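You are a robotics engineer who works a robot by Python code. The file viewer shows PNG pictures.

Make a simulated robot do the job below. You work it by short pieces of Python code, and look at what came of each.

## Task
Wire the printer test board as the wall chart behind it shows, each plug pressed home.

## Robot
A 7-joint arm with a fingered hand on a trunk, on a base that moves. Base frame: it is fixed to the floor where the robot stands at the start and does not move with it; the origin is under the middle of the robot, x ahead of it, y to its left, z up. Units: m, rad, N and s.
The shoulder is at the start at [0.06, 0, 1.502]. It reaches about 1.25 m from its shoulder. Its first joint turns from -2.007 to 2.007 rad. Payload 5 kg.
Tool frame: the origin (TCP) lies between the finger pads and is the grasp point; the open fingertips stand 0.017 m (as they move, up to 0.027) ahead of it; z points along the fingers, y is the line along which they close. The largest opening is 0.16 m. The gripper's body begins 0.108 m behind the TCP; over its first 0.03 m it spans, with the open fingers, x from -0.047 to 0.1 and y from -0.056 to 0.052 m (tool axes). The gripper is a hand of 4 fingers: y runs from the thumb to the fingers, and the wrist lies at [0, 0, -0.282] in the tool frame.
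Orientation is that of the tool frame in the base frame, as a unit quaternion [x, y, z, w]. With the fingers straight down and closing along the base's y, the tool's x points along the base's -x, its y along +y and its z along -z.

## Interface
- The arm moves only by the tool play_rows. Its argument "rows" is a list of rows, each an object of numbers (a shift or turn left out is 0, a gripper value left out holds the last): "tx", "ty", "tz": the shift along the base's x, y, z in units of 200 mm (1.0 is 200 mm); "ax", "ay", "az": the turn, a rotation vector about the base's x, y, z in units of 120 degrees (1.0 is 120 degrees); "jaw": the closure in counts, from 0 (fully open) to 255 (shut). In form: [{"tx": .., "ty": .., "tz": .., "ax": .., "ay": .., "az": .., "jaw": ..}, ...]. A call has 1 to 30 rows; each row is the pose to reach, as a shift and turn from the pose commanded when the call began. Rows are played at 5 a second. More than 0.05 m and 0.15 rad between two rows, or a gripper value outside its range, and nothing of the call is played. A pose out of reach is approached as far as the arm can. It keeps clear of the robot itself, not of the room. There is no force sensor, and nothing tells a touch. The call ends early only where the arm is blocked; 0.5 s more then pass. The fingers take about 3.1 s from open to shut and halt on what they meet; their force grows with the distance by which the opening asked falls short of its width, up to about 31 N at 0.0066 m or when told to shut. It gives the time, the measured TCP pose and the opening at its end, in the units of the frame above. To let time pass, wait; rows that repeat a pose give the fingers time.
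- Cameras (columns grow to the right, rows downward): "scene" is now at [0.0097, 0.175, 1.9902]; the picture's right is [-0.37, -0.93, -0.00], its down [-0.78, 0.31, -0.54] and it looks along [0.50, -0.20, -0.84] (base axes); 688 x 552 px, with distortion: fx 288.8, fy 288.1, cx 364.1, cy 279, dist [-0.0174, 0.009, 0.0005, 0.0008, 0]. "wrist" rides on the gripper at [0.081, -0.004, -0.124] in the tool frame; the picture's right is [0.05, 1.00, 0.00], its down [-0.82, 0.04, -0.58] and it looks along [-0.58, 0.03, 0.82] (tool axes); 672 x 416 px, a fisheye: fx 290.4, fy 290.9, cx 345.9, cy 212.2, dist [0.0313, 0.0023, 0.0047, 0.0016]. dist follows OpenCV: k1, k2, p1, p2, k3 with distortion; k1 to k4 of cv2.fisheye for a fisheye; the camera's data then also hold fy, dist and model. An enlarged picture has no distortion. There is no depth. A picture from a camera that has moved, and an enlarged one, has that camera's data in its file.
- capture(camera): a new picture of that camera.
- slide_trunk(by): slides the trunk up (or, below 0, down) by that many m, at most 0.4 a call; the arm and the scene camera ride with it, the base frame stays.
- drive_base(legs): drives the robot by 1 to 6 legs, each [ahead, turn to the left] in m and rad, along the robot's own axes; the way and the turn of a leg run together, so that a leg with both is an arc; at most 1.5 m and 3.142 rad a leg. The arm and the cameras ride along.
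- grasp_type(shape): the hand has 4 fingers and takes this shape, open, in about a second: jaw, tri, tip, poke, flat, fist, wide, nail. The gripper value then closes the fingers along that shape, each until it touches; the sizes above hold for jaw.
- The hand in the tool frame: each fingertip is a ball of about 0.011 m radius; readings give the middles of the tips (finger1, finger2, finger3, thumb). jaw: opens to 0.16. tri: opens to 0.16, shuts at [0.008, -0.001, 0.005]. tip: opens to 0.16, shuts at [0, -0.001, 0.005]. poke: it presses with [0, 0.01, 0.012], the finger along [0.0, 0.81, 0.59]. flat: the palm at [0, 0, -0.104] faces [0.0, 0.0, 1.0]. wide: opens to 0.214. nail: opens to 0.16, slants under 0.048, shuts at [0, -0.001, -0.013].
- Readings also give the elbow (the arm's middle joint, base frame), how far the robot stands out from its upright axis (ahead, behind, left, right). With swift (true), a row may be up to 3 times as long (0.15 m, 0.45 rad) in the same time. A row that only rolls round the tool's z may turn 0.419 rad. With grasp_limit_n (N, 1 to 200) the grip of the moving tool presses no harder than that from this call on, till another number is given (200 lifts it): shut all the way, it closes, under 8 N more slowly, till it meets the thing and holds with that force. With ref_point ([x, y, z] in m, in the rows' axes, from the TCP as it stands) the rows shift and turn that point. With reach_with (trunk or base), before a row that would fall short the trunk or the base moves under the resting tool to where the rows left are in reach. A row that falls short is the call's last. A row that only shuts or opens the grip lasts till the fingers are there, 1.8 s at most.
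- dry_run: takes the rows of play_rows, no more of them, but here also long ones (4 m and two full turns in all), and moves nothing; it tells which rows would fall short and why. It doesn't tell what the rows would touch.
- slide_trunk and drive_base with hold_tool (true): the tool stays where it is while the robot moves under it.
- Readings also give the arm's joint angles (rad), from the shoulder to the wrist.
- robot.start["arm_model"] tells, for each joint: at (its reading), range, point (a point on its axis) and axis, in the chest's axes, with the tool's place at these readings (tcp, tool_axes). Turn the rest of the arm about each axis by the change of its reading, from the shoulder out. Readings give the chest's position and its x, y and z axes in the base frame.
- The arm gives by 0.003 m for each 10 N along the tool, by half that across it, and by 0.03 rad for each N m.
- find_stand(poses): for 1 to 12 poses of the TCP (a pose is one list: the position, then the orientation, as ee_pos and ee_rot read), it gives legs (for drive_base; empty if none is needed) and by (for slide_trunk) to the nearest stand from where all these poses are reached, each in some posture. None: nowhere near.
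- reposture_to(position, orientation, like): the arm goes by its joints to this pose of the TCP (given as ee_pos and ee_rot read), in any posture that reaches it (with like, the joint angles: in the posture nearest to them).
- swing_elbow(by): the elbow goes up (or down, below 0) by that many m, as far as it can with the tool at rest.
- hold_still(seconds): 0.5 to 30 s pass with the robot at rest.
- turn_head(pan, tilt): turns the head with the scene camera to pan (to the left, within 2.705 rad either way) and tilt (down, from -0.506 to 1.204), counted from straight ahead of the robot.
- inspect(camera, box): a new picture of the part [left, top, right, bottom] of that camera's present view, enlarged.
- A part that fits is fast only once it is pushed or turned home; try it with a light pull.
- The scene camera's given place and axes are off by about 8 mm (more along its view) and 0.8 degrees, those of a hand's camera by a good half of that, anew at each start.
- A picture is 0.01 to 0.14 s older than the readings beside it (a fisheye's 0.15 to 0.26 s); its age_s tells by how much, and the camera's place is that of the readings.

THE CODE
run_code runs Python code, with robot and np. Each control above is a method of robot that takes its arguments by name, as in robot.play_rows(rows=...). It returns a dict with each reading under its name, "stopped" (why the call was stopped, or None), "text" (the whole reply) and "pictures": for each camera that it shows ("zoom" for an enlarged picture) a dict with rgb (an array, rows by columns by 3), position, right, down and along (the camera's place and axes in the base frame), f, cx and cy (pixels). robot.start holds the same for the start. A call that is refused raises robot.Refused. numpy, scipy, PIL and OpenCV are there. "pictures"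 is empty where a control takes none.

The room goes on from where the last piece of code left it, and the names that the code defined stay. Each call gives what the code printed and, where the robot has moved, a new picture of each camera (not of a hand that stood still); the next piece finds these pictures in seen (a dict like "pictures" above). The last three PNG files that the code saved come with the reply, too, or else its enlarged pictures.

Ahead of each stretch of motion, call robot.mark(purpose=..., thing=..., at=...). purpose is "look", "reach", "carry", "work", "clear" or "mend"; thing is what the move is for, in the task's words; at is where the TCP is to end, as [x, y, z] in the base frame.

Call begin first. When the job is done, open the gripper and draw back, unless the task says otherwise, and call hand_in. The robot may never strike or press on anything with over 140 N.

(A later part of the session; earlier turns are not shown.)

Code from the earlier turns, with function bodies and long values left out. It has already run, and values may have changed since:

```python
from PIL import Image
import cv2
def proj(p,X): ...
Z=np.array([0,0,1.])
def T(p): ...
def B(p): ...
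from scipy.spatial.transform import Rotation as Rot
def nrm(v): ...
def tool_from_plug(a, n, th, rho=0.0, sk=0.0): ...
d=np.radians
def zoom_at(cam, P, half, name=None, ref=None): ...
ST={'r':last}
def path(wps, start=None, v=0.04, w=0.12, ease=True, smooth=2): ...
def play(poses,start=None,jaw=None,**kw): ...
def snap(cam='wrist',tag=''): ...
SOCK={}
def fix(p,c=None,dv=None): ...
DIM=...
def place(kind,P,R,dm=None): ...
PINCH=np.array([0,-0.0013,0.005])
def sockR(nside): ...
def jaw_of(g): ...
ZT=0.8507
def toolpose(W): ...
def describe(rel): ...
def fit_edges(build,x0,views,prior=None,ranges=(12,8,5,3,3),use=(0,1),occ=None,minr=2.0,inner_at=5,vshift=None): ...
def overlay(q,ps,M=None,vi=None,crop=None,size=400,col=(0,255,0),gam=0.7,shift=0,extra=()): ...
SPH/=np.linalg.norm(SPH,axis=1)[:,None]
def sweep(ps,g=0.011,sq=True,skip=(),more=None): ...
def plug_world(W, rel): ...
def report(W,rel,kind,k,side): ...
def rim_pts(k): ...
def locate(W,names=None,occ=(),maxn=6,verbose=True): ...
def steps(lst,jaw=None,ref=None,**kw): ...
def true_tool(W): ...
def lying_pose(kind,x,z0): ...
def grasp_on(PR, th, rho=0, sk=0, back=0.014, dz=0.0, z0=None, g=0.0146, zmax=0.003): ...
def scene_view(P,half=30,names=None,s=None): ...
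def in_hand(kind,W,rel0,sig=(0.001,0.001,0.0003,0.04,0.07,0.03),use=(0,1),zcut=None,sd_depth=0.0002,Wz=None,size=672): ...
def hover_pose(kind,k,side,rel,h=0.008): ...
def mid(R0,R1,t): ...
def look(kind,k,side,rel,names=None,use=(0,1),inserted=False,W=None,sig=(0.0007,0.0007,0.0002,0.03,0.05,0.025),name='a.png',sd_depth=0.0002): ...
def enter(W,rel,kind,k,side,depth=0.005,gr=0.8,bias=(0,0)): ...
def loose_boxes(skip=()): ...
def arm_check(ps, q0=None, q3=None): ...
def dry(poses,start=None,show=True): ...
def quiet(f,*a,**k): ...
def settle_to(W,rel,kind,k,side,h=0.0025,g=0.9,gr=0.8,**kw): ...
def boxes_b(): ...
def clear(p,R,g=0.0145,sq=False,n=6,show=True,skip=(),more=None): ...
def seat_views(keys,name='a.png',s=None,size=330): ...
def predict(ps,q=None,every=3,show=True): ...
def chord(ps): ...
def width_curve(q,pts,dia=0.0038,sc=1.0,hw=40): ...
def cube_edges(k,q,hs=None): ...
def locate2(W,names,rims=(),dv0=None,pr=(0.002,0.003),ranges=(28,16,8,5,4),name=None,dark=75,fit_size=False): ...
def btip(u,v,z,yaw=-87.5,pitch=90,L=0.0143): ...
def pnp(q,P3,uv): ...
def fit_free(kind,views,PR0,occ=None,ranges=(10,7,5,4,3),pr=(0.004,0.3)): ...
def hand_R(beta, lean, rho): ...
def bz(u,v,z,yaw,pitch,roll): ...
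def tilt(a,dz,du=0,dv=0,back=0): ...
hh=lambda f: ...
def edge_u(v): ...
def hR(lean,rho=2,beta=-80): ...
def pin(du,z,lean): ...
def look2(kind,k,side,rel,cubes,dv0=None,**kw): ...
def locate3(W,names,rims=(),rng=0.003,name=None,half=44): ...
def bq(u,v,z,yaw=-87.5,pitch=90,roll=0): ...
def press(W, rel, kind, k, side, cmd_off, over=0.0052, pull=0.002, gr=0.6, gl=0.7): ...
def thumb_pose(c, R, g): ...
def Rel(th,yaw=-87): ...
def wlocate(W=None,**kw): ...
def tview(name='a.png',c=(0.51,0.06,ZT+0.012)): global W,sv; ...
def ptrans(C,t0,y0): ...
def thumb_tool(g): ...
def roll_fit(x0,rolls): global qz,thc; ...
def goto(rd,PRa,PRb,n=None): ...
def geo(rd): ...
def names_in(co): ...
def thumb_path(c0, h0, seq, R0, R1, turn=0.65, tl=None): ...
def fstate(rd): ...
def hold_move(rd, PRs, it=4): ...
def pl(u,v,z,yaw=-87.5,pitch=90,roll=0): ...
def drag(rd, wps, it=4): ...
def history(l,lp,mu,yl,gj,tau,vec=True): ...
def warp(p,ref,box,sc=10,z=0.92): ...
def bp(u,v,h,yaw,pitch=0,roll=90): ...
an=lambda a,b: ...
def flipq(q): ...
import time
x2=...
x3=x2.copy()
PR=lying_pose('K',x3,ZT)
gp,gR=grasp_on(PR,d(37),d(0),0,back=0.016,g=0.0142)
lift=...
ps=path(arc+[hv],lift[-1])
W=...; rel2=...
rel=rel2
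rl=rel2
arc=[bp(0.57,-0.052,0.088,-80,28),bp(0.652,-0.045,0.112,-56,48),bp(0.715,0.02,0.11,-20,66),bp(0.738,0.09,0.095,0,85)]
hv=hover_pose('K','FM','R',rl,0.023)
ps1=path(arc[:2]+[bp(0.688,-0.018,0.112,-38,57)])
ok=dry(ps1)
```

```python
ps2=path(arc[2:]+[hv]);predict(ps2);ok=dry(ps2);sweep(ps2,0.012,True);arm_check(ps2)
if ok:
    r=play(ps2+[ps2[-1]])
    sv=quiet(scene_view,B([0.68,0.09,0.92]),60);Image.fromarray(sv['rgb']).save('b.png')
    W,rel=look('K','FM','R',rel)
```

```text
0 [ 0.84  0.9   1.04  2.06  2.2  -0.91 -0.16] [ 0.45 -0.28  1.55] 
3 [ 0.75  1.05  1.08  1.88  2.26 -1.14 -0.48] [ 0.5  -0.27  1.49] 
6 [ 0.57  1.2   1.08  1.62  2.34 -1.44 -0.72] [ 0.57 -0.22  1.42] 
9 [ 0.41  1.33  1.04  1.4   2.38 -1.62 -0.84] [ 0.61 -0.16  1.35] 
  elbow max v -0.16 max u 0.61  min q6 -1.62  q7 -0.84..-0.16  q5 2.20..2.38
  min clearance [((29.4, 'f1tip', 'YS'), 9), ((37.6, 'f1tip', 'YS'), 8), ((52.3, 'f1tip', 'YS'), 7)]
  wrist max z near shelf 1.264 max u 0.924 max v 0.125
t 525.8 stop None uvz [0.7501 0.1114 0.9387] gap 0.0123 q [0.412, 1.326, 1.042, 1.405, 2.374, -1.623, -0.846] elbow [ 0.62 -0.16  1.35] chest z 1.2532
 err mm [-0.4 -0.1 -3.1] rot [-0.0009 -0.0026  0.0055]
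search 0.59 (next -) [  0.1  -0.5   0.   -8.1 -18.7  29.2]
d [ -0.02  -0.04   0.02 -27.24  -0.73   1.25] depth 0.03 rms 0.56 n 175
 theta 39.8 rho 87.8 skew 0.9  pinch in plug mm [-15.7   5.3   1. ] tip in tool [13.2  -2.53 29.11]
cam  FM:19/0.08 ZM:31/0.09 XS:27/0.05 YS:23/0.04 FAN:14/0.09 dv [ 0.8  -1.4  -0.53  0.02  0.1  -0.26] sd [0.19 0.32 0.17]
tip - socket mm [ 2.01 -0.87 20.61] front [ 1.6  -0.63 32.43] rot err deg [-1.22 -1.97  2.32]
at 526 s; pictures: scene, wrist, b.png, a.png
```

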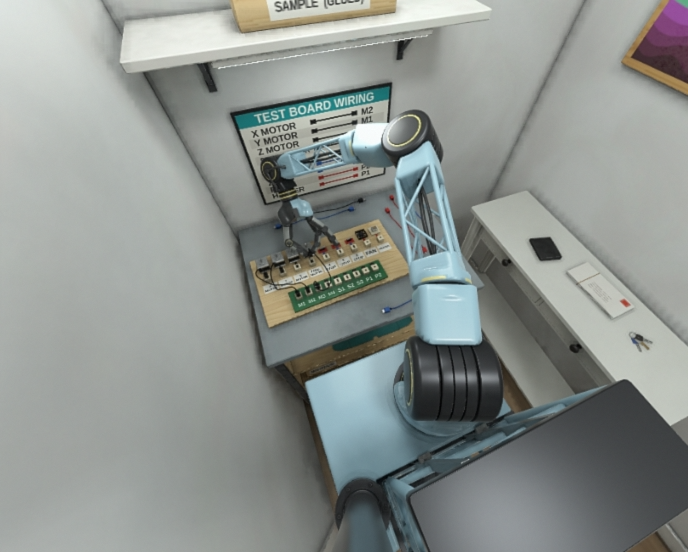

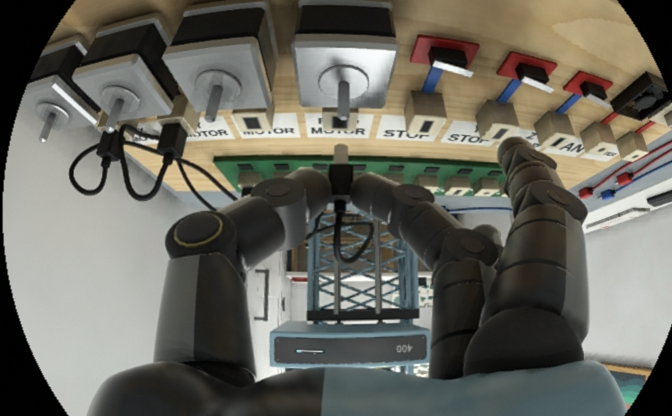

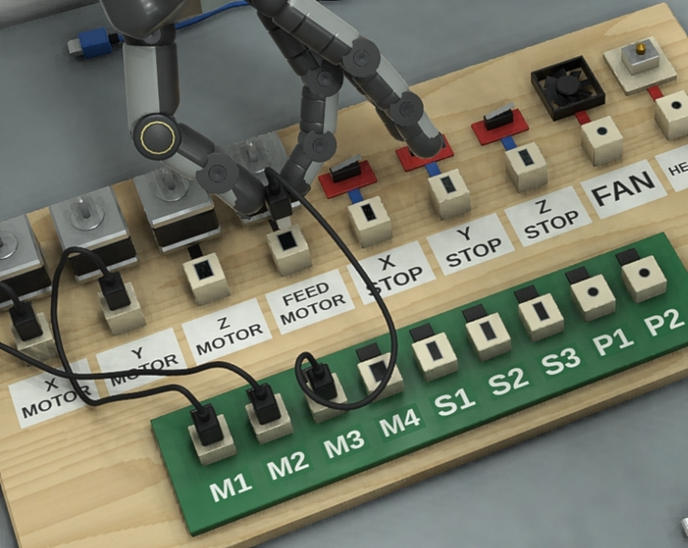

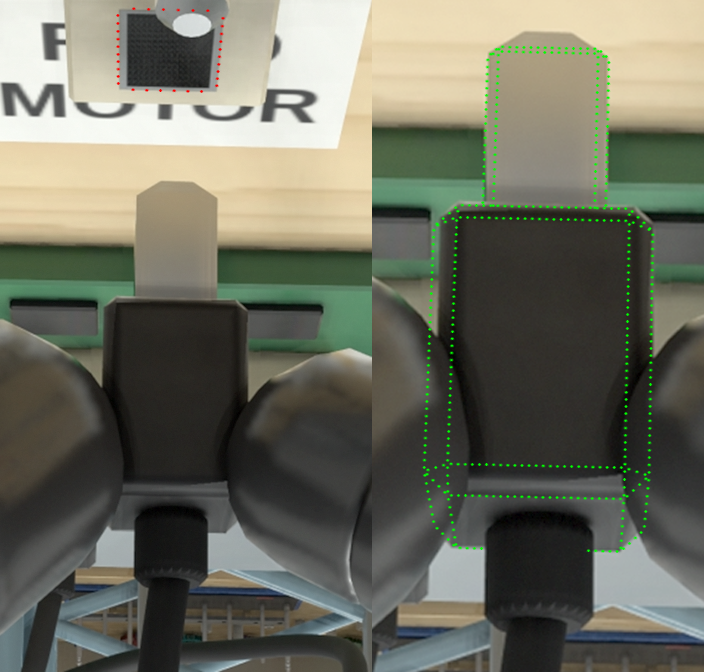

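```python
print(ST['r']['fingertips'])
for h in (0.004,-0.005,-DIM['K'][3],-DIM['K'][3]-0.003):
    hp_=hover_pose('K','FM','R',rel,h);clear(*hp_,0.012,True,skip=('FM',),n=6)
hp_=hover_pose('K','FM','R',rel,-DIM['K'][3]);clear(*hp_,0.019,False,skip=('FM',),n=6)
ft=np.array(ST['r']['fingertips']);print('f1 tip',T(hp_[0]+hp_[1]@ft[0]),'f3',T(hp_[0]+hp_[1]@ft[2]),SOCK['YS'])
print({k:np.round(v,4).tolist() for k,v in boxes_b().items() if 'YS' in k});print(DIM)
```

```text
[[0.0295, 0.0935, 0.0059], [0.0002, 0.0144, 0.0052], [-0.0296, 0.0945, 0.0047], [-0.0004, -0.0175, 0.004]]
   [(9.6, 'f1tip', 'YS'), (17.5, 'f1tip', 'leverYS'), (21.6, 'thdip', 'motZM'), (22.0, 'thdip', 'motFM'), (22.1, 'thpip', 'shaftZM'), (23.9, 'f2dip', 'motFM')]
   [(4.7, 'f1tip', 'YS'), (12.1, 'f1dip', 'leverYS'), (13.6, 'thpip', 'shaftZM'), (13.9, 'thdip', 'motZM'), (14.3, 'thdip', 'motFM'), (15.2, 'f1tip', 'board')]
   [(3.8, 'f1tip', 'YS'), (5.9, 'f1dip', 'leverYS'), (7.3, 'thpip', 'shaftZM'), (8.3, 'f1tip', 'board'), (8.6, 'thdip', 'motZM'), (9.2, 'thdip', 'motFM')]
   [(3.4, 'f1dip', 'leverYS'), (3.8, 'f1tip', 'YS'), (4.7, 'thpip', 'shaftZM'), (5.3, 'f1tip', 'board'), (6.6, 'thdip', 'motZM'), (7.2, 'thdip', 'motFM')]
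   [(7.5, 'thpip', 'shaftZM'), (7.9, 'thdip', 'motZM'), (10.2, 'f1tip', 'leverYS'), (10.5, 'thdip', 'motFM'), (13.7, 'f2dip', 'motFM'), (16.3, 'thtip', 'ZM')]
f1 tip [0.7694 0.0169 0.885 ] f3 [0.7248 0.0165 0.9237] [0.746  0.0009 0.8874]
{'YS': [[0.7447, -0.0165, 0.8], [0.7667, 0.0055, 0.8874]], 'swYS': [[0.7957, -0.0235, 0.8], [0.8157, 0.0125, 0.8696]], 'leverYS': [[0.8017, -0.0185, 0.8], [0.8117, 0.0055, 0.8826]]}
{'K': array([0.0199, 0.0148, 0.0142, 0.0118, 0.0117, 0.0081, 0.0016, 0.0007]), 'B': array([0.0199, 0.0148, 0.0142, 0.009 , 0.0117, 0.0045, 0.0015, 0.0005]), 'R': array([0.0199, 0.0148, 0.0142, 0.009 , 0.005 , 0.005 , 0.0015, 0.0005])}
at 526 s; pictures: none, as the robot has not moved
```

```python
r=settle_to(W,rel,'K','FM','R',h=0.0045)
W,rel=look('K','FM','R',rel)
print(quiet(clear,*true_tool(W),0.012,True)[:4])
p=zoom_at('wrist',B(SOCK['YS'])+B([0.03,0.01,0]),70,'b.png',W)
```

```text
t 526.7 stop None uvz [0.75   0.1118 0.9244] gap 0.0123 q [0.414, 1.36, 1.033, 1.377, 2.391, -1.625, -0.843] elbow [ 0.62 -0.16  1.33] chest z 1.2532
search 0.58 (next -) [ 0.   0.1 -0.   1.7  4.  -0.1]
d [ 0.   -0.08  0.02 -2.08 -3.25  0.08] depth 0.02 rms 0.55 n 173
 theta 39.8 rho 87.7 skew 0.9  pinch in plug mm [-15.7   5.2   1. ] tip in tool [13.23 -2.51 29.1 ]
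cam  FM:19/0.12 XS:31/0.03 ZM:30/0.05 ZS:29/0.03 FAN:12/0.14 S3:20/0.08 dv [ 0.09 -1.55  0.46 -1.59  0.49  1.99] sd [0.16 0.11 0.14]
tip - socket mm [0.14 0.69 6.36] front [ 0.16  0.79 18.19] rot err deg [-0.48  0.11  0.35]
[(12.5, 'f1tip', 'YS'), (19.4, 'f1tip', 'leverYS'), (22.0, 'thtip', 'FM'), (23.3, 'thdip', 'motZM')]
at 527 s; pictures: scene, wrist, a.png, b.png
```

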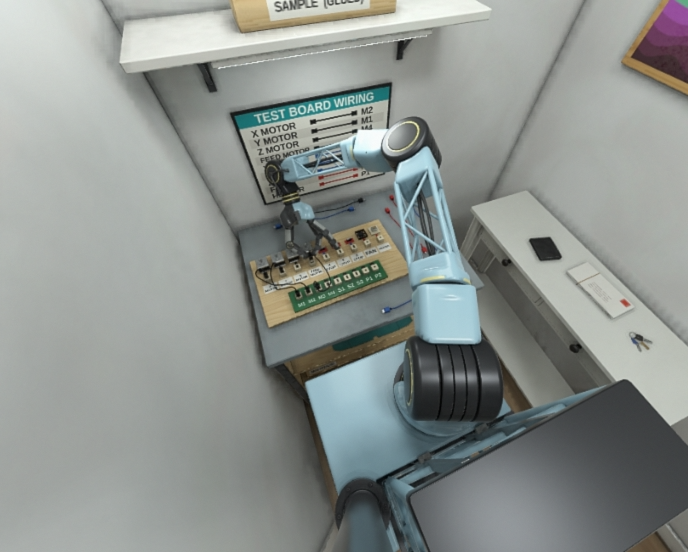

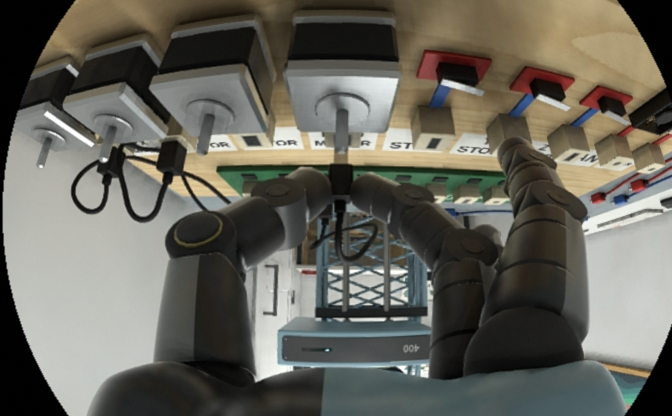

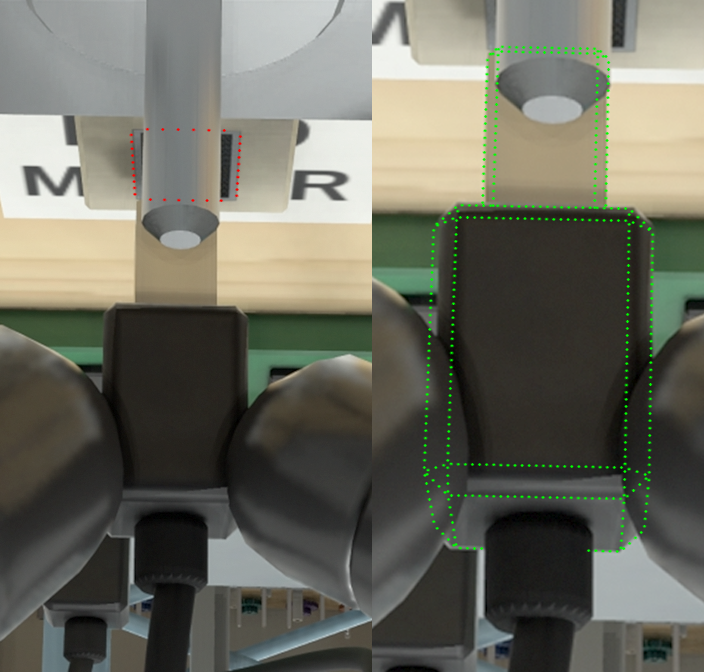

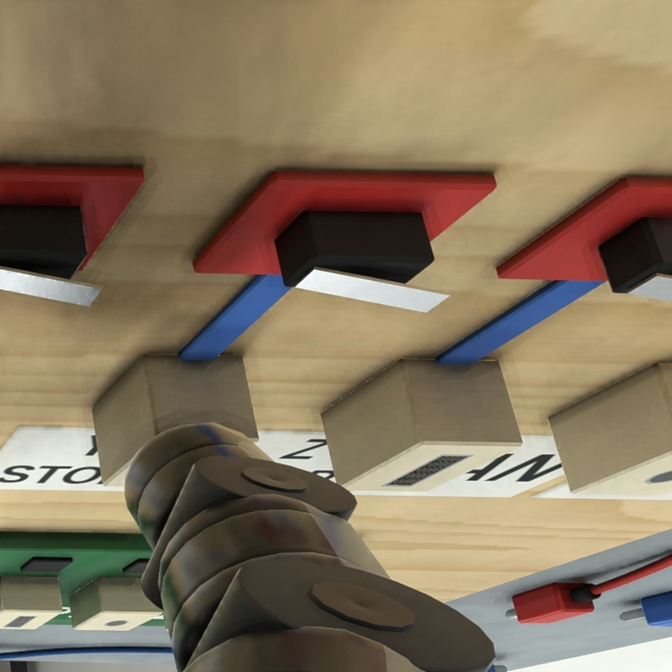

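```python
sv=scene_view(B(SOCK['FM'])+Z*0.012,12)
Pp,Rp=plug_world(W,rel)
im=overlay(sv,place('K',Pp,Rp),size=640);Image.fromarray(np.hstack([im,cv2.resize(sv['rgb'],(800,640))])).save('a.png')
```

```text
scene ['ZM', 'XS', 'YS', 'ZS', 'FAN', 'HEAT', 'S1', 'S2', 'S3', 'P1', 'P2'] [-0.02  0.01 -0.17  0.13  0.15 -0.1 ]
at 527 s; pictures: a.png
```

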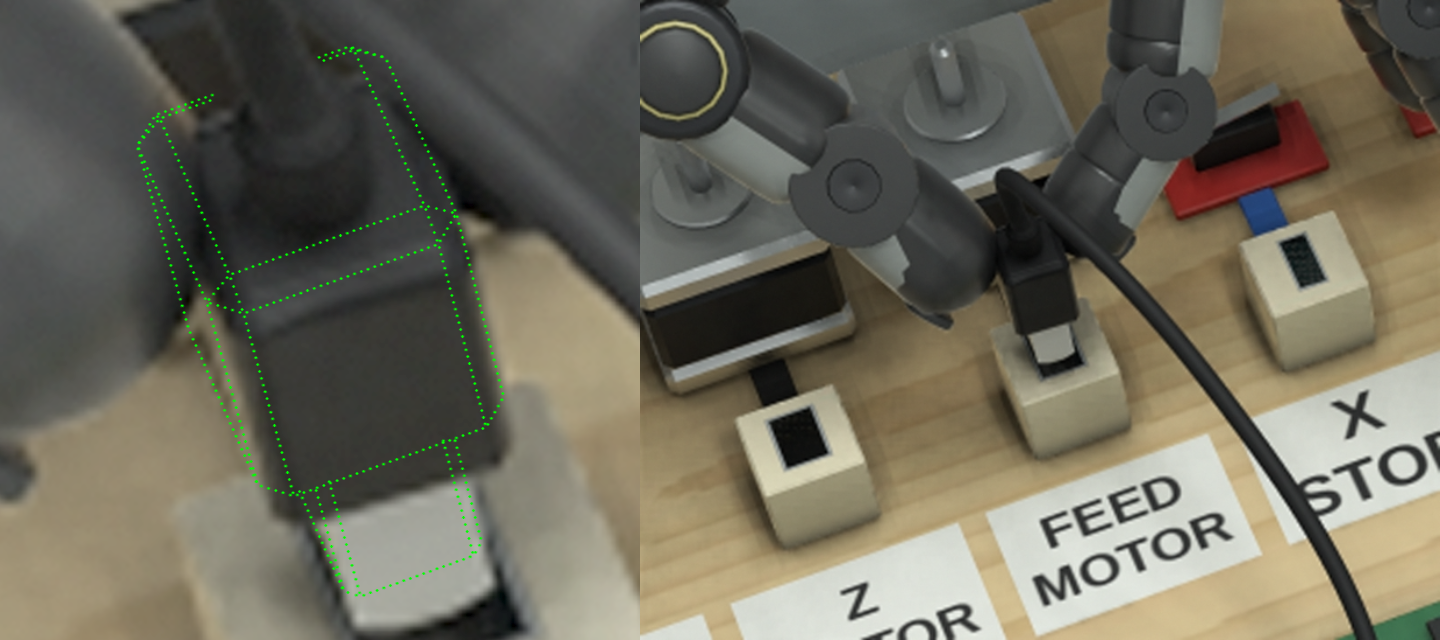

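```python
P,R=true_tool(W);ft=np.array(W['rd']['fingertips']);occ=[P+R@ft[3]+SPH*0.014,P+R@ft[1]+SPH*0.012]
wq=fix(W['z'],None,W['dv']);dirw=nrm(Pp-wq['position'])
sv2=scene_view(B(SOCK['FM'])+Z*0.016,9)
for s0 in (0.0015,0.0022):
    PRf=fit_free('K',[sv2,wq],(Pp+dirw*s0,Rp),occ=occ,ranges=(6,5,4,3,3))
    print('tip-socket',np.round((T(PRf[0]+PRf[1][:,0]*DIM['K'][3])-SOCK['FM'])*1000,2),'rot',np.round(np.degrees(T(Rot.from_matrix(PRf[1]@sockR('R').T).as_rotvec())),1))
im=np.hstack([overlay(q,place('K',*PRf),size=640) for q in (sv2,wq)])
raw=sv2['rgb'].copy()
for pt in proj(sv2,rim_pts('FM')[0]): cv2.circle(raw,tuple((pt*16).astype(int).tolist()),16,(255,0,0),-1,cv2.LINE_AA,4)
Image.fromarray(im).save('a.png');Image.fromarray(raw).save('b.png')
```

```text
scene ['ZM', 'XS', 'YS', 'ZS', 'FAN', 'HEAT', 'S1', 'S2', 'S3', 'P1', 'P2'] [-0.02  0.01 -0.17  0.13  0.15 -0.1 ]
front [0.7398 0.1136 0.905 ] axis [-0.11 -0.   -0.99] y [ 0.99  0.03 -0.11] z [ 0.03 -1.    0.  ] sd [0.08 0.03 0.04] rms 0.82 low 0.8926
tip-socket [-3.63  0.74  5.81] rot [-0.3  6.1 -0.5]
front [0.7401 0.1136 0.9049] axis [-0.04 -0.   -1.  ] y [ 1.    0.02 -0.04] z [ 0.02 -1.    0.  ] sd [0.07 0.03 0.03] rms 0.66 low 0.8929
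tip-socket [-2.59  0.75  5.72] rot [-0.2  2.5 -0.6]
at 527 s; pictures: a.png, b.png
```

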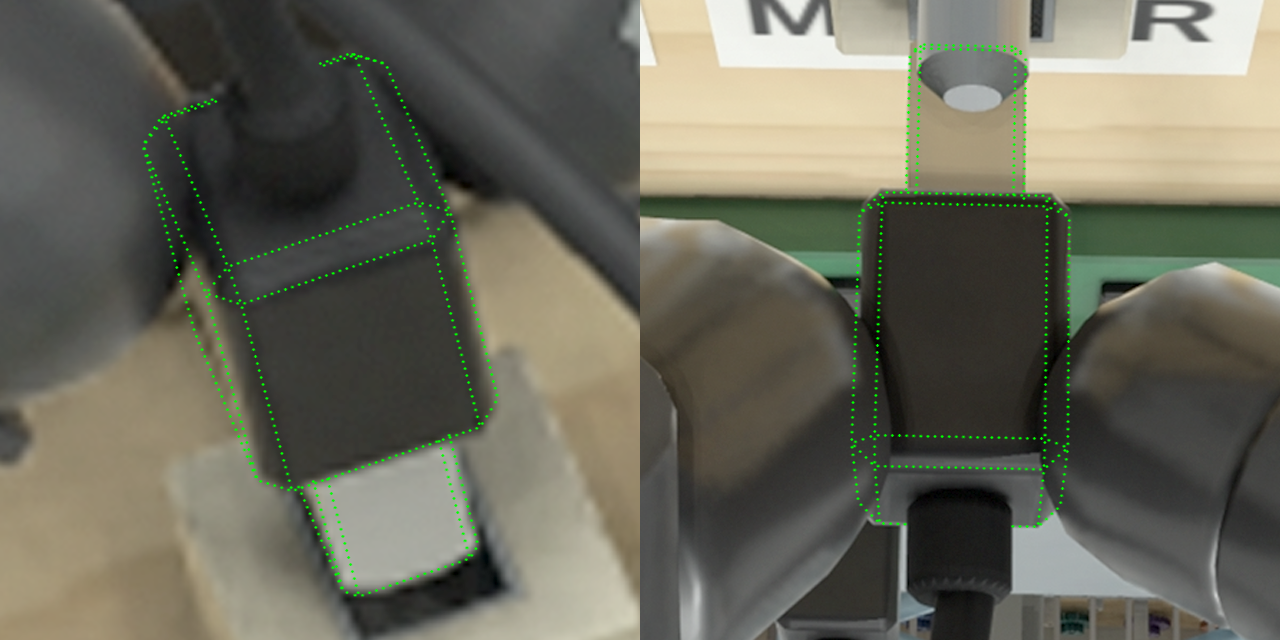

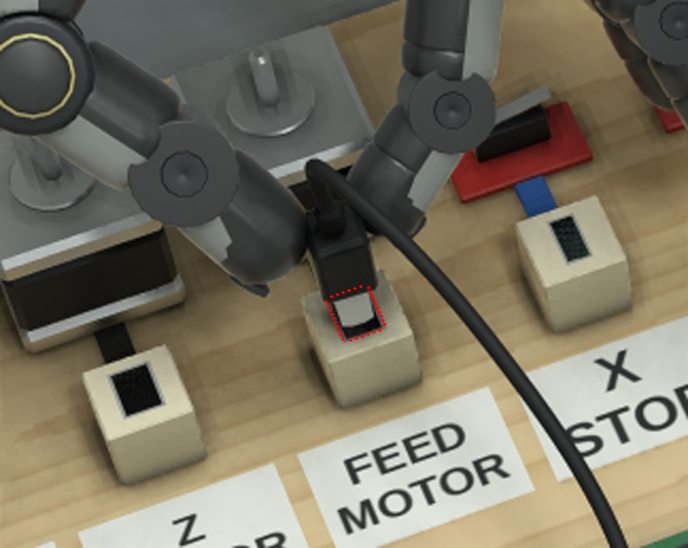

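```python
Rf=mid(Rp,PRf[1],0.6);relj=(R.T@(PRf[0]-P),R.T@Rf);describe(relj)
r=enter(W,relj,'K','FM','R',depth=0.005)
time.sleep(0.3)
W=snap();locate(W,occ=[toolpose(W)[0]+toolpose(W)[1]@ft[3]+SPH*0.014])
report(W,relj,'K','FM','R')
def both(W,rel,kind,k,side,use=(0,1),name='a.png',pr=(0.001,0.03),half=9):
    P,R=true_tool(W);ft=np.array(W['rd']['fingertips']);occ=[P+R@ft[3]+SPH*0.014,P+R@ft[1]+SPH*0.012];Pp,Rp=plug_world(W,rel)
    wq=fix(zoom_at('wrist',Pp,56,None,W),None,W['dv']);s_=quiet(scene_view,Pp,half)
    bld=lambda x:(Pp+x[:3],Rot.from_rotvec(x[3:]).as_matrix()@Rp)
    x,sd,M,rms=fit_edges(lambda x:place(kind,*bld(x)),np.zeros(6),[s_,wq],prior=lambda x:np.r_[x[:3]/pr[0],x[3:]/pr[1]],ranges=(7,5,4,3,3),occ=occ,use=use);PR=bld(x)
    rl_=(R.T@(PR[0]-P),R.T@PR[1]);describe(rl_);report(W,rl_,kind,k,side)
    Image.fromarray(np.hstack([overlay(q,place(kind,*PR),size=480) for q in (s_,wq)]+[cv2.resize(wq['rgb'],(480,480),interpolation=cv2.INTER_AREA)])).save(name);return rl_
relk=both(W,relj,'K','FM','R',use=(0,))
```

```text
theta 38.4 rho 88.1 skew 1.1  pinch in plug mm [-16.5   7.1   0.9] tip in tool [11.72 -2.58 31.22]
tip - socket mm [-2.39  0.73  5.71] front [-2.08  0.79 17.53] rot err deg [-0.32  1.53 -0.21]
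t 528.2 stop None uvz [0.7527 0.1108 0.9163] gap 0.0131 q [0.421, 1.365, 1.033, 1.384, 2.375, -1.599, -0.85] elbow [ 0.62 -0.16  1.34] chest z 1.2532
cam  FM:16/0.04 XS:19/0.18 ZM:18/0.12 FAN:12/0.09 P1:21/0.10 dv [ 0.15  0.14 -0.26 -0.8  -0.57  2.78] sd [0.23 0.24 0.41]
tip - socket mm [ 1.51 -0.65 -3.01] front [ 1.56 -0.71  8.82] rot err deg [ 0.28  0.26 -0.23]
 theta 32.5 rho 87.1 skew 1.4  pinch in plug mm [-16.8   6.9   0.9] tip in tool [ 9.21 -2.53 32.4 ]
tip - socket mm [-1.24 -0.7  -2.36] front [ 0.02 -0.81  9.41] rot err deg [0.57 6.13 0.7 ]
at 528 s; pictures: scene, wrist, a.png
```

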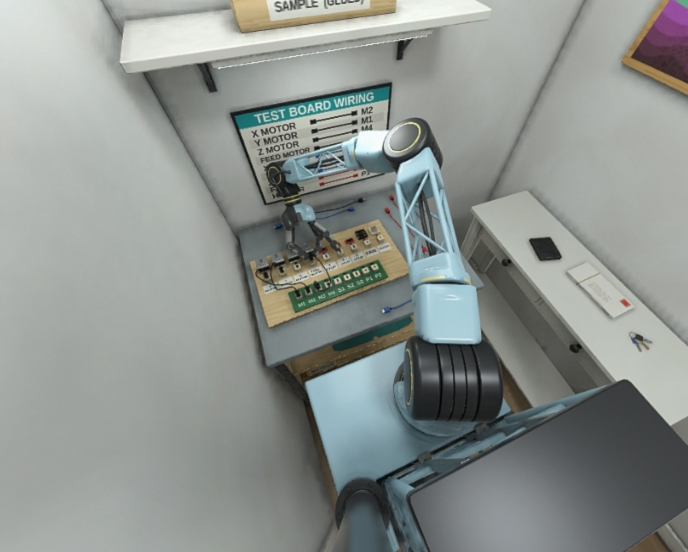

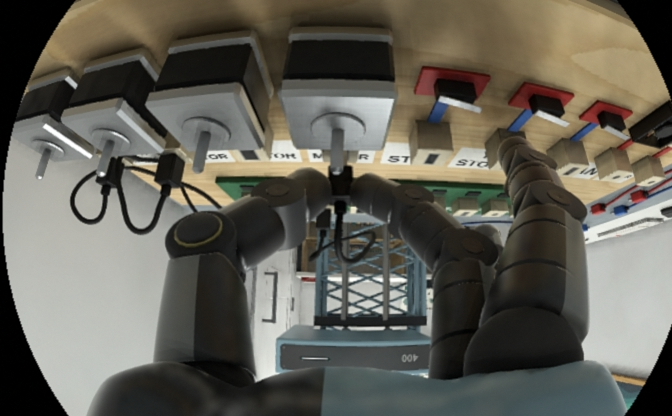

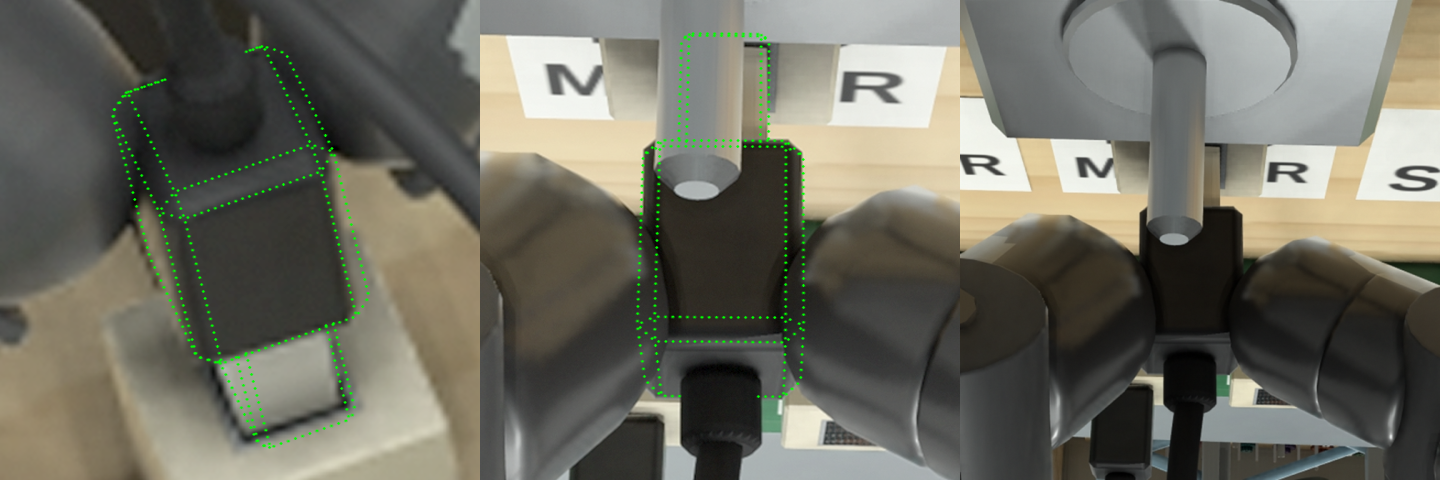

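```python
robot.mark(purpose='work',thing='FEED MOTOR plug',at=list(hover_pose('K','FM','R',relk,-DIM['K'][3])[0]))
P,R=true_tool(W)
rr=(0,-d(1.5),0)
r=steps([(-0.0009,0.0005,-0.0003,*rr),(-0.0016,0.0008,-0.0022,*rr),(-0.0017,0.0008,-0.0045,*rr),(-0.0017,0.0008,-0.0045,*rr)],ref=B(SOCK['FM'])-P)
W=snap();locate(W,occ=[toolpose(W)[0]+toolpose(W)[1]@ft[3]+SPH*0.014])
report(W,relk,'K','FM','R')
relk2=both(W,relk,'K','FM','R',use=(0,),pr=(0.001,0.06))
print(quiet(clear,*true_tool(W),0.012,True)[:4])
```

```text
t 529.3 stop None uvz [0.7499 0.1119 0.9132] gap 0.0128 q [0.429, 1.354, 1.033, 1.417, 2.358, -1.564, -0.836] elbow [ 0.61 -0.17  1.34] chest z 1.2532
cam  FM:19/0.06 XS:28/0.06 ZM:30/0.07 M4:20/0.05 FAN:18/0.16 dv [-0.11  0.82 -1.72 -0.77 -0.47  1.18] sd [0.14 0.14 0.14]
tip - socket mm [-3.56  0.04 -5.64] front [-2.66 -0.05  6.16] rot err deg [0.45 4.4  0.81]
 theta 28.6 rho 88.5 skew 1.2  pinch in plug mm [-17.6   6.4   0.3] tip in tool [ 8.25 -2.32 33.38]
tip - socket mm [-4.96 -0.18 -5.84] front [-3.25 -0.23  5.86] rot err deg [ 0.04  8.32 -2.72]
[(6.8, 'f1tip', 'YS'), (10.8, 'thtip', 'FM'), (11.4, 'f1tip', 'leverYS'), (12.6, 'f2tip', 'FM')]
at 529 s; pictures: scene, wrist, a.png
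```

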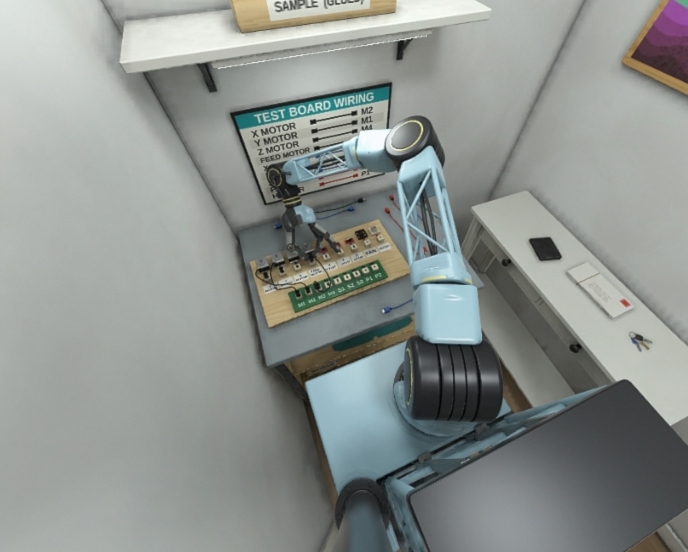

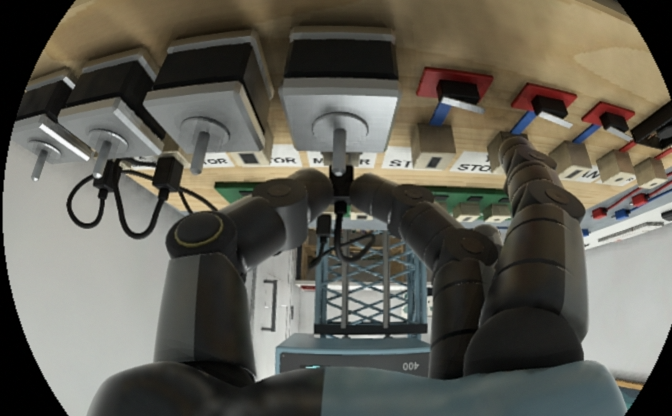

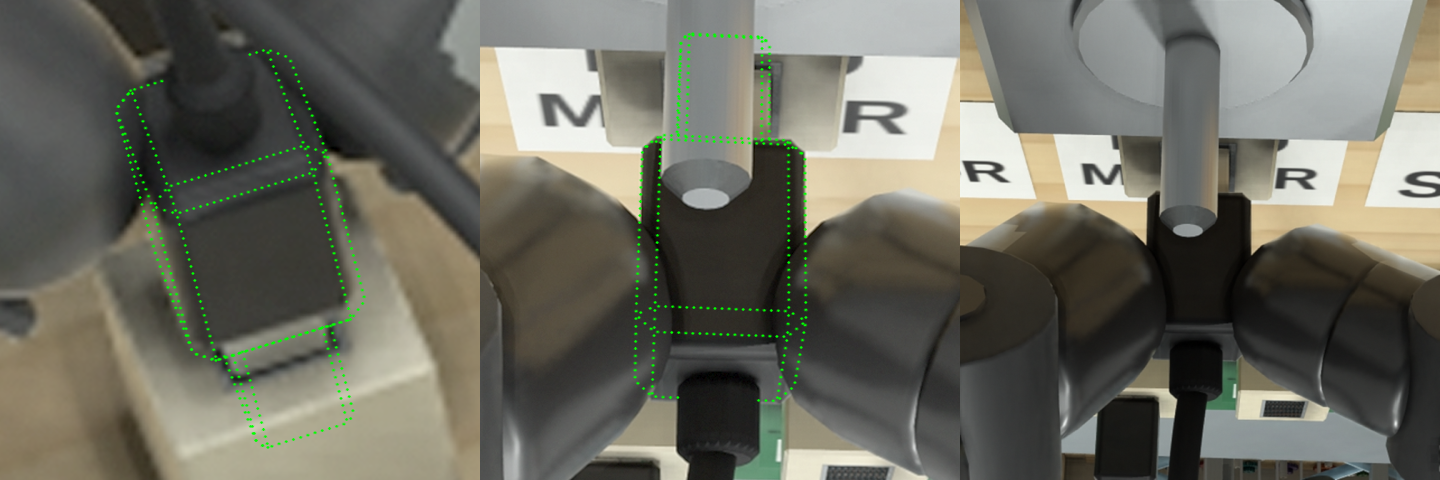

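```python
P,R=true_tool(W);ft=np.array(W['rd']['fingertips']);print(ft)
best=None
for hz in (0.005,0.006):
  for tl in (0,3):
    Rs=Rot.from_rotvec(B([0,d(tl),0])).as_matrix()@sockR('R');Ps=B(SOCK['FM'])-Rs[:,0]*hz
    rl_=both(W,(R.T@(Ps-P),R.T@Rs),'K','FM','R',use=(0,),pr=(0.0004,0.02),name='a.png' if (hz,tl)==(0.006,0) else 'z.png')
    if (hz,tl)==(0.006,0): relk2=rl_
wq=zoom_at('wrist',B(SOCK['FM'])+Z*0.018,30,'b.png',W);s_=quiet(scene_view,B(SOCK['FM'])+Z*0.018,7);Image.fromarray(s_['rgb']).save('c.png')
Image.open('a.png').save('a.png')
```

```text
[[ 0.0301  0.0948  0.005 ]
 [ 0.0002  0.0144  0.0052]
 [-0.0296  0.0945  0.0047]
 [-0.0002 -0.0166  0.0034]]
 theta 36.5 rho 87.7 skew -0.6  pinch in plug mm [-17.3   5.7   0.7] tip in tool [12.48 -1.94 31.32]
tip - socket mm [-0.27 -0.57 -6.73] front [-0.19 -0.26  5.09] rot err deg [-1.5   0.34 -3.95]
 theta 34.3 rho 88.1 skew -0.4  pinch in plug mm [-18.1   4.8   0.7] tip in tool [12.63 -1.89 31.94]
tip - socket mm [-0.54 -0.62 -7.32] front [ 0.   -0.34  4.5 ] rot err deg [-1.44  2.59 -3.51]
 theta 34.1 rho 88.9 skew 0.9  pinch in plug mm [-16.4   6.1   0.5] tip in tool [10.47 -2.21 31.33]
tip - socket mm [-1.9  -0.27 -5.54] front [-1.31 -0.27  6.27] rot err deg [-0.06  2.85 -1.03]
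 theta 34.8 rho 87.9 skew -0.4  pinch in plug mm [-16.4   6.1   0.7] tip in tool [10.81 -1.99 31.23]
tip - socket mm [-1.56 -0.5  -5.66] front [-1.11 -0.23  6.16] rot err deg [-1.38  2.11 -3.73]
at 529 s; pictures: b.png, c.png, a.png
```

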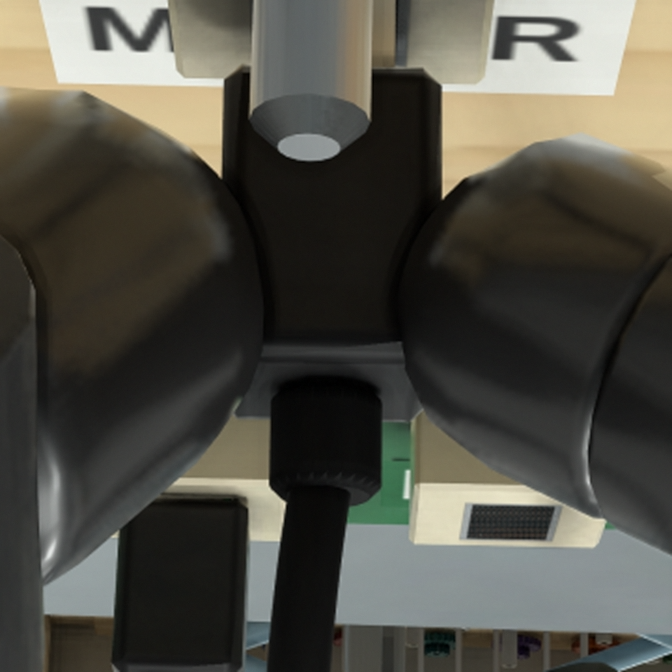

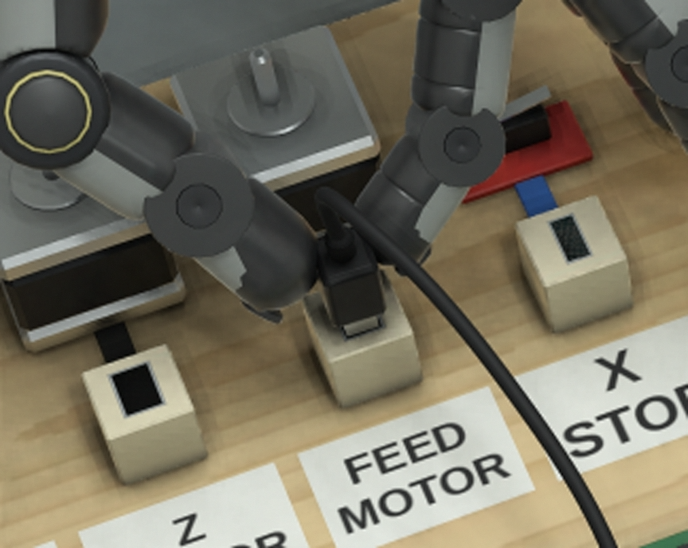

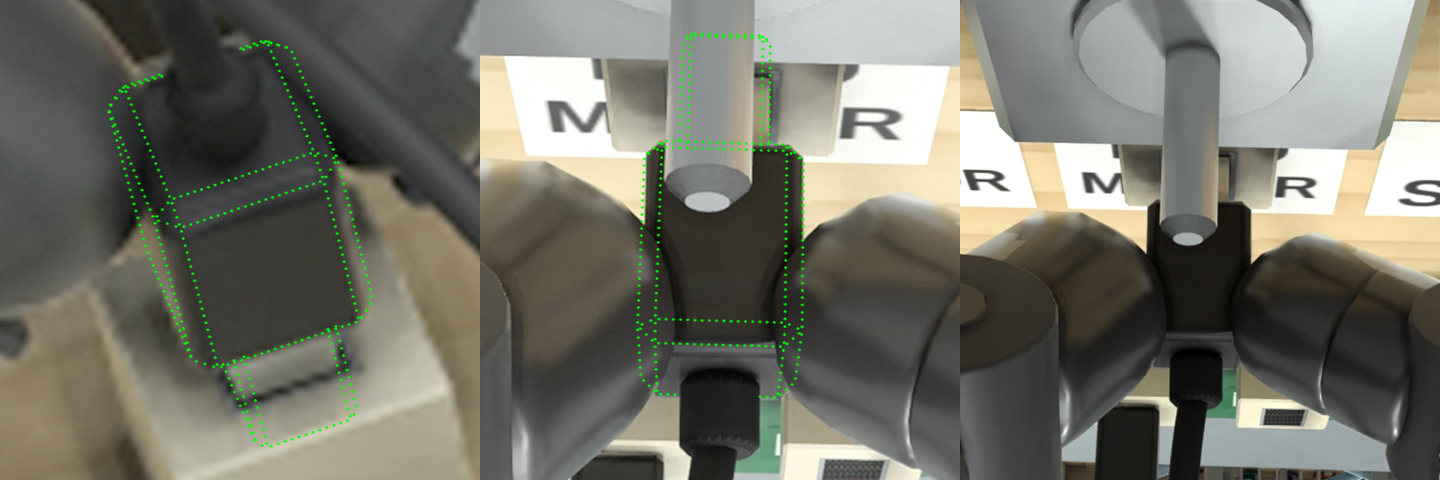

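```python
Rs=sockR('R');print(T(Rs[:,1]),T(Rs[:,2]))
def grip_at(k,th,rho,sk,back,off,hz,n):
    a=-Z;R=tool_from_plug(a,n,d(th),d(rho),d(sk));p=B(SOCK[k])+Z*(hz+back)+n*off-R@PINCH
    return p,R
nb=Rs[:,1];res=[]
for th in (26,30,34,38):
  for rho in (-4,-2,0,2,4):
    for sk in (-3,0,3):
      for off in (0.001,0.003):
        g_=grip_at('FM',th,rho,sk,0.015,off,-0.002,nb)
        c1=clear(*g_,0.012,True,show=False,skip=('FM',));c2=clear(g_[0]+Z*0.004,g_[1],0.019,False,show=False,skip=('FM',))
        res.append((round(min(c1[0][0],c2[0][0])-0.4*abs(rho)-0.4*abs(sk)-off*400,1),th,rho,sk,off,c1[:3],c2[0]))
res.sort(reverse=True)
for o in res[:10]: print(o)
P,R=true_tool(W);print('now pinch',np.round((T(P+R@PINCH)-SOCK['FM'])*1000,1),'z axis',T(R[:,2]),'y',T(R[:,1]))
```

```text
[0.9994 0.0347 0.    ] [ 0.0347 -0.9994  0.    ]
(6.9, 26, 0, 0, 0.001, [(7.3, 'f1tip', 'YS'), (8.4, 'f1tip', 'leverYS'), (10.3, 'f1tip', 'board')], (16.5, 'thtip', 'ZM'))
(6.3, 26, 0, 3, 0.001, [(7.9, 'f1tip', 'YS'), (10.1, 'f1tip', 'leverYS'), (14.4, 'thdip', 'motZM')], (15.8, 'thtip', 'ZM'))
(6.1, 26, 0, 3, 0.003, [(8.5, 'f1tip', 'leverYS'), (9.7, 'f1tip', 'YS'), (12.8, 'thdip', 'motZM')], (14.9, 'thdip', 'motZM'))
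(6.0, 30, 0, 3, 0.003, [(8.4, 'f1tip', 'YS'), (8.4, 'f1tip', 'leverYS'), (11.4, 'thdip', 'motZM')], (13.6, 'thdip', 'motZM'))
(6.0, 30, 0, 0, 0.001, [(6.4, 'f1tip', 'YS'), (8.4, 'f1tip', 'board'), (8.9, 'f1tip', 'leverYS')], (14.8, 'f1tip', 'leverYS'))
(5.8, 30, 0, 0, 0.003, [(7.0, 'f1tip', 'leverYS'), (8.3, 'f1tip', 'YS'), (8.4, 'f1tip', 'board')], (14.1, 'f1tip', 'leverYS'))
(5.4, 34, 2, 0, 0.001, [(6.6, 'f1d', 'leverYS'), (6.6, 'f1tip', 'board'), (7.0, 'f1tip', 'swYS')], (11.1, 'f1tip', 'leverYS'))
(5.4, 34, 0, 0, 0.003, [(6.6, 'f1tip', 'board'), (6.8, 'f1d', 'leverYS'), (7.2, 'f1tip', 'YS')], (11.7, 'f1tip', 'leverYS'))
(5.3, 34, 2, 3, 0.001, [(7.7, 'f1tip', 'leverYS'), (8.6, 'f1tip', 'YS'), (11.3, 'f1tip', 'swYS')], (14.7, 'thdip', 'motZM'))
(5.3, 26, 0, 0, 0.003, [(6.5, 'f1tip', 'leverYS'), (9.2, 'f1tip', 'YS'), (9.7, 'f1tip', 'swYS')], (16.2, 'thdip', 'motZM'))
now pinch [ 5.6 -0.7 22.3] z axis [-0.6006 -0.0163 -0.7994] y [ 0.0054 -0.9999  0.0163]
at 529 s; pictures: none, as the robot has not moved
```

```python
g_=grip_at('FM',33,0,0,0.015,0.0012,0.0053,nb)
dp=T(g_[0]+g_[1]@PINCH-(P+R@PINCH));rv=T(Rot.from_matrix(g_[1]@R.T).as_rotvec());print(dp,np.degrees(rv))
robot.mark(purpose='mend',thing='FEED MOTOR plug',at=list(g_[0]))
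up=0.003
r=steps([(0,0,up*0.7,0,0,0,jaw_of(0.0195)),(dp[0]*0.1,dp[1]*0.5,up,*(rv*0.1),jaw_of(0.0195)),(dp[0]*0.7,dp[1],dp[2]*0.6+up,*(rv*0.7),jaw_of(0.0195)),(dp[0],dp[1],dp[2]+up,*rv,jaw_of(0.0195)),(dp[0],dp[1],dp[2]+up,*rv,jaw_of(0.0195))],ref=R@PINCH)
W=snap();locate(W);P,R=true_tool(W);print('now pinch',np.round((T(P+R@PINCH)-SOCK['FM'])*1000,1),'z axis',T(R[:,2]),'y',T(R[:,1]))
Ps=B(SOCK['FM'])+Z*0.0053;relk=both(W,(R.T@(Ps-P),R.T@Rs),'K','FM','R',use=(0,),pr=(0.0006,0.02))
```

```text
[-0.0044  0.0007 -0.002 ] [ 1.0095 -3.9018  1.7068]
t 530.8 stop None uvz [0.7444 0.1139 0.9124] gap 0.0195 q [0.454, 1.332, 1.045, 1.489, 2.321, -1.496, -0.836] elbow [ 0.61 -0.18  1.35] chest z 1.2532
cam  FM:19/0.09 ZM:29/0.09 XS:29/0.08 M4:19/0.06 FAN:13/0.06 dv [-0.64 -0.85 -1.03 -1.92  0.82  2.5 ] sd [0.15 0.16 0.14]
now pinch [ 0.3  0.6 20.2] z axis [-0.5489 -0.0177 -0.8357] y [ 0.0351 -0.9994 -0.0019]
 theta 33.2 rho 88.4 skew -1.0  pinch in plug mm [-15.2   1.6  -0.1] tip in tool [13.14 -0.73 28.01]
tip - socket mm [-1.3  -0.02 -6.75] front [-1.28  0.18  5.08] rot err deg [-0.94  0.12 -1.21]
at 531 s; pictures: scene, wrist, a.png
```

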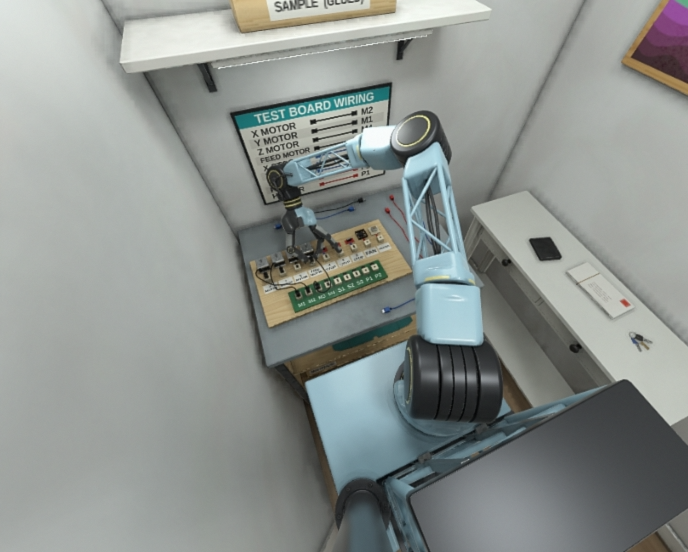

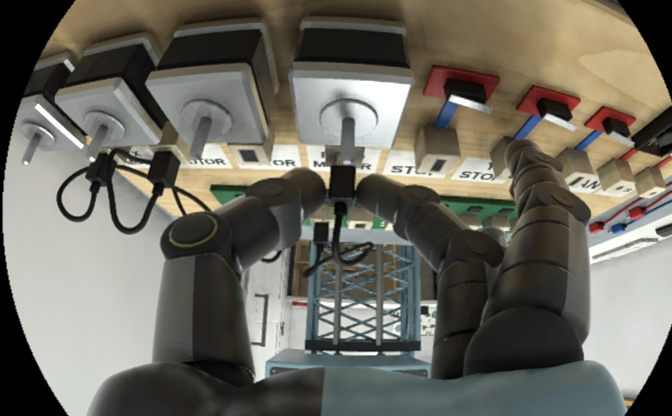

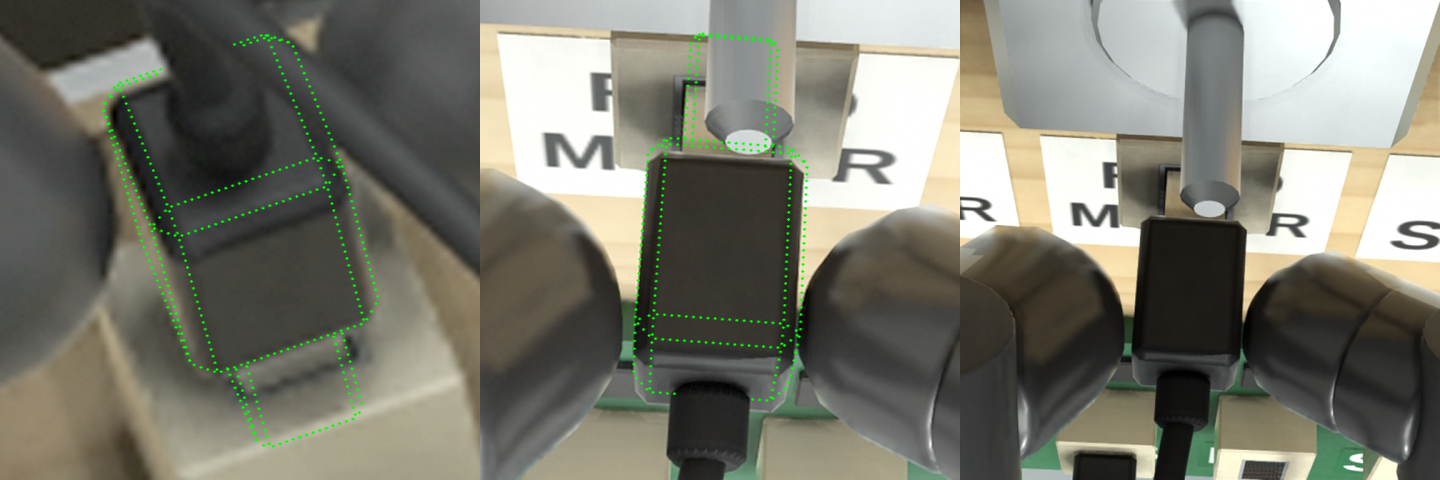

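```python
robot.mark(purpose='work',thing='FEED MOTOR plug',at=list(P-Z*0.0055))
rem=0.0057;over=0.0052;pull=0.002;a,b=0.0002,-0.0005
zs=[0,0,-rem*0.3,-rem*0.75,-rem-over*0.4,-rem-over,-rem-over,-rem-over*0.3,-rem+pull,-rem+pull]
r=steps([(a,b,z) for z in zs],jaw=255,grasp_limit_n=26)
W=snap();locate(W);P,R=true_tool(W);print('now pinch',np.round((T(P+R@PINCH)-SOCK['FM'])*1000,1));print(quiet(clear,P,R,0.012,True,skip=('FM',))[:4])
Ps=B(SOCK['FM'])+Z*0.0003;relk=both(W,(R.T@(Ps-P),R.T@Rs),'K','FM','R',use=(0,),pr=(0.0006,0.02))
seat_views(['FM','M3','M2','M1'],'b.png')
```

```text
t 534.0 stop None uvz [0.7449 0.1128 0.9073] gap 0.0113 q [0.452, 1.337, 1.04, 1.485, 2.316, -1.494, -0.838] elbow [ 0.61 -0.18  1.35] chest z 1.2528
cam  FM:10/0.07 ZM:31/0.03 XS:29/0.05 M4:19/0.14 FAN:18/0.13 dv [-0.3  -0.28 -0.58 -1.61  0.85  1.51] sd [0.15 0.2  0.14]
now pinch [ 1.4 -0.1 14.8]
[(5.8, 'f1tip', 'YS'), (8.7, 'f1tip', 'board'), (9.1, 'f1d', 'leverYS'), (10.4, 'f1tip', 'swYS')]
 theta 34.3 rho 89.1 skew -0.1  pinch in plug mm [-14.7   1.5  -0.1] tip in tool [13.46 -1.2  27.34]
tip - socket mm [  0.33  -0.28 -11.74] front [ 0.15 -0.27  0.09] rot err deg [-0.05 -0.86 -0.84]
at 534 s; pictures: scene, wrist, a.png, b.png
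```

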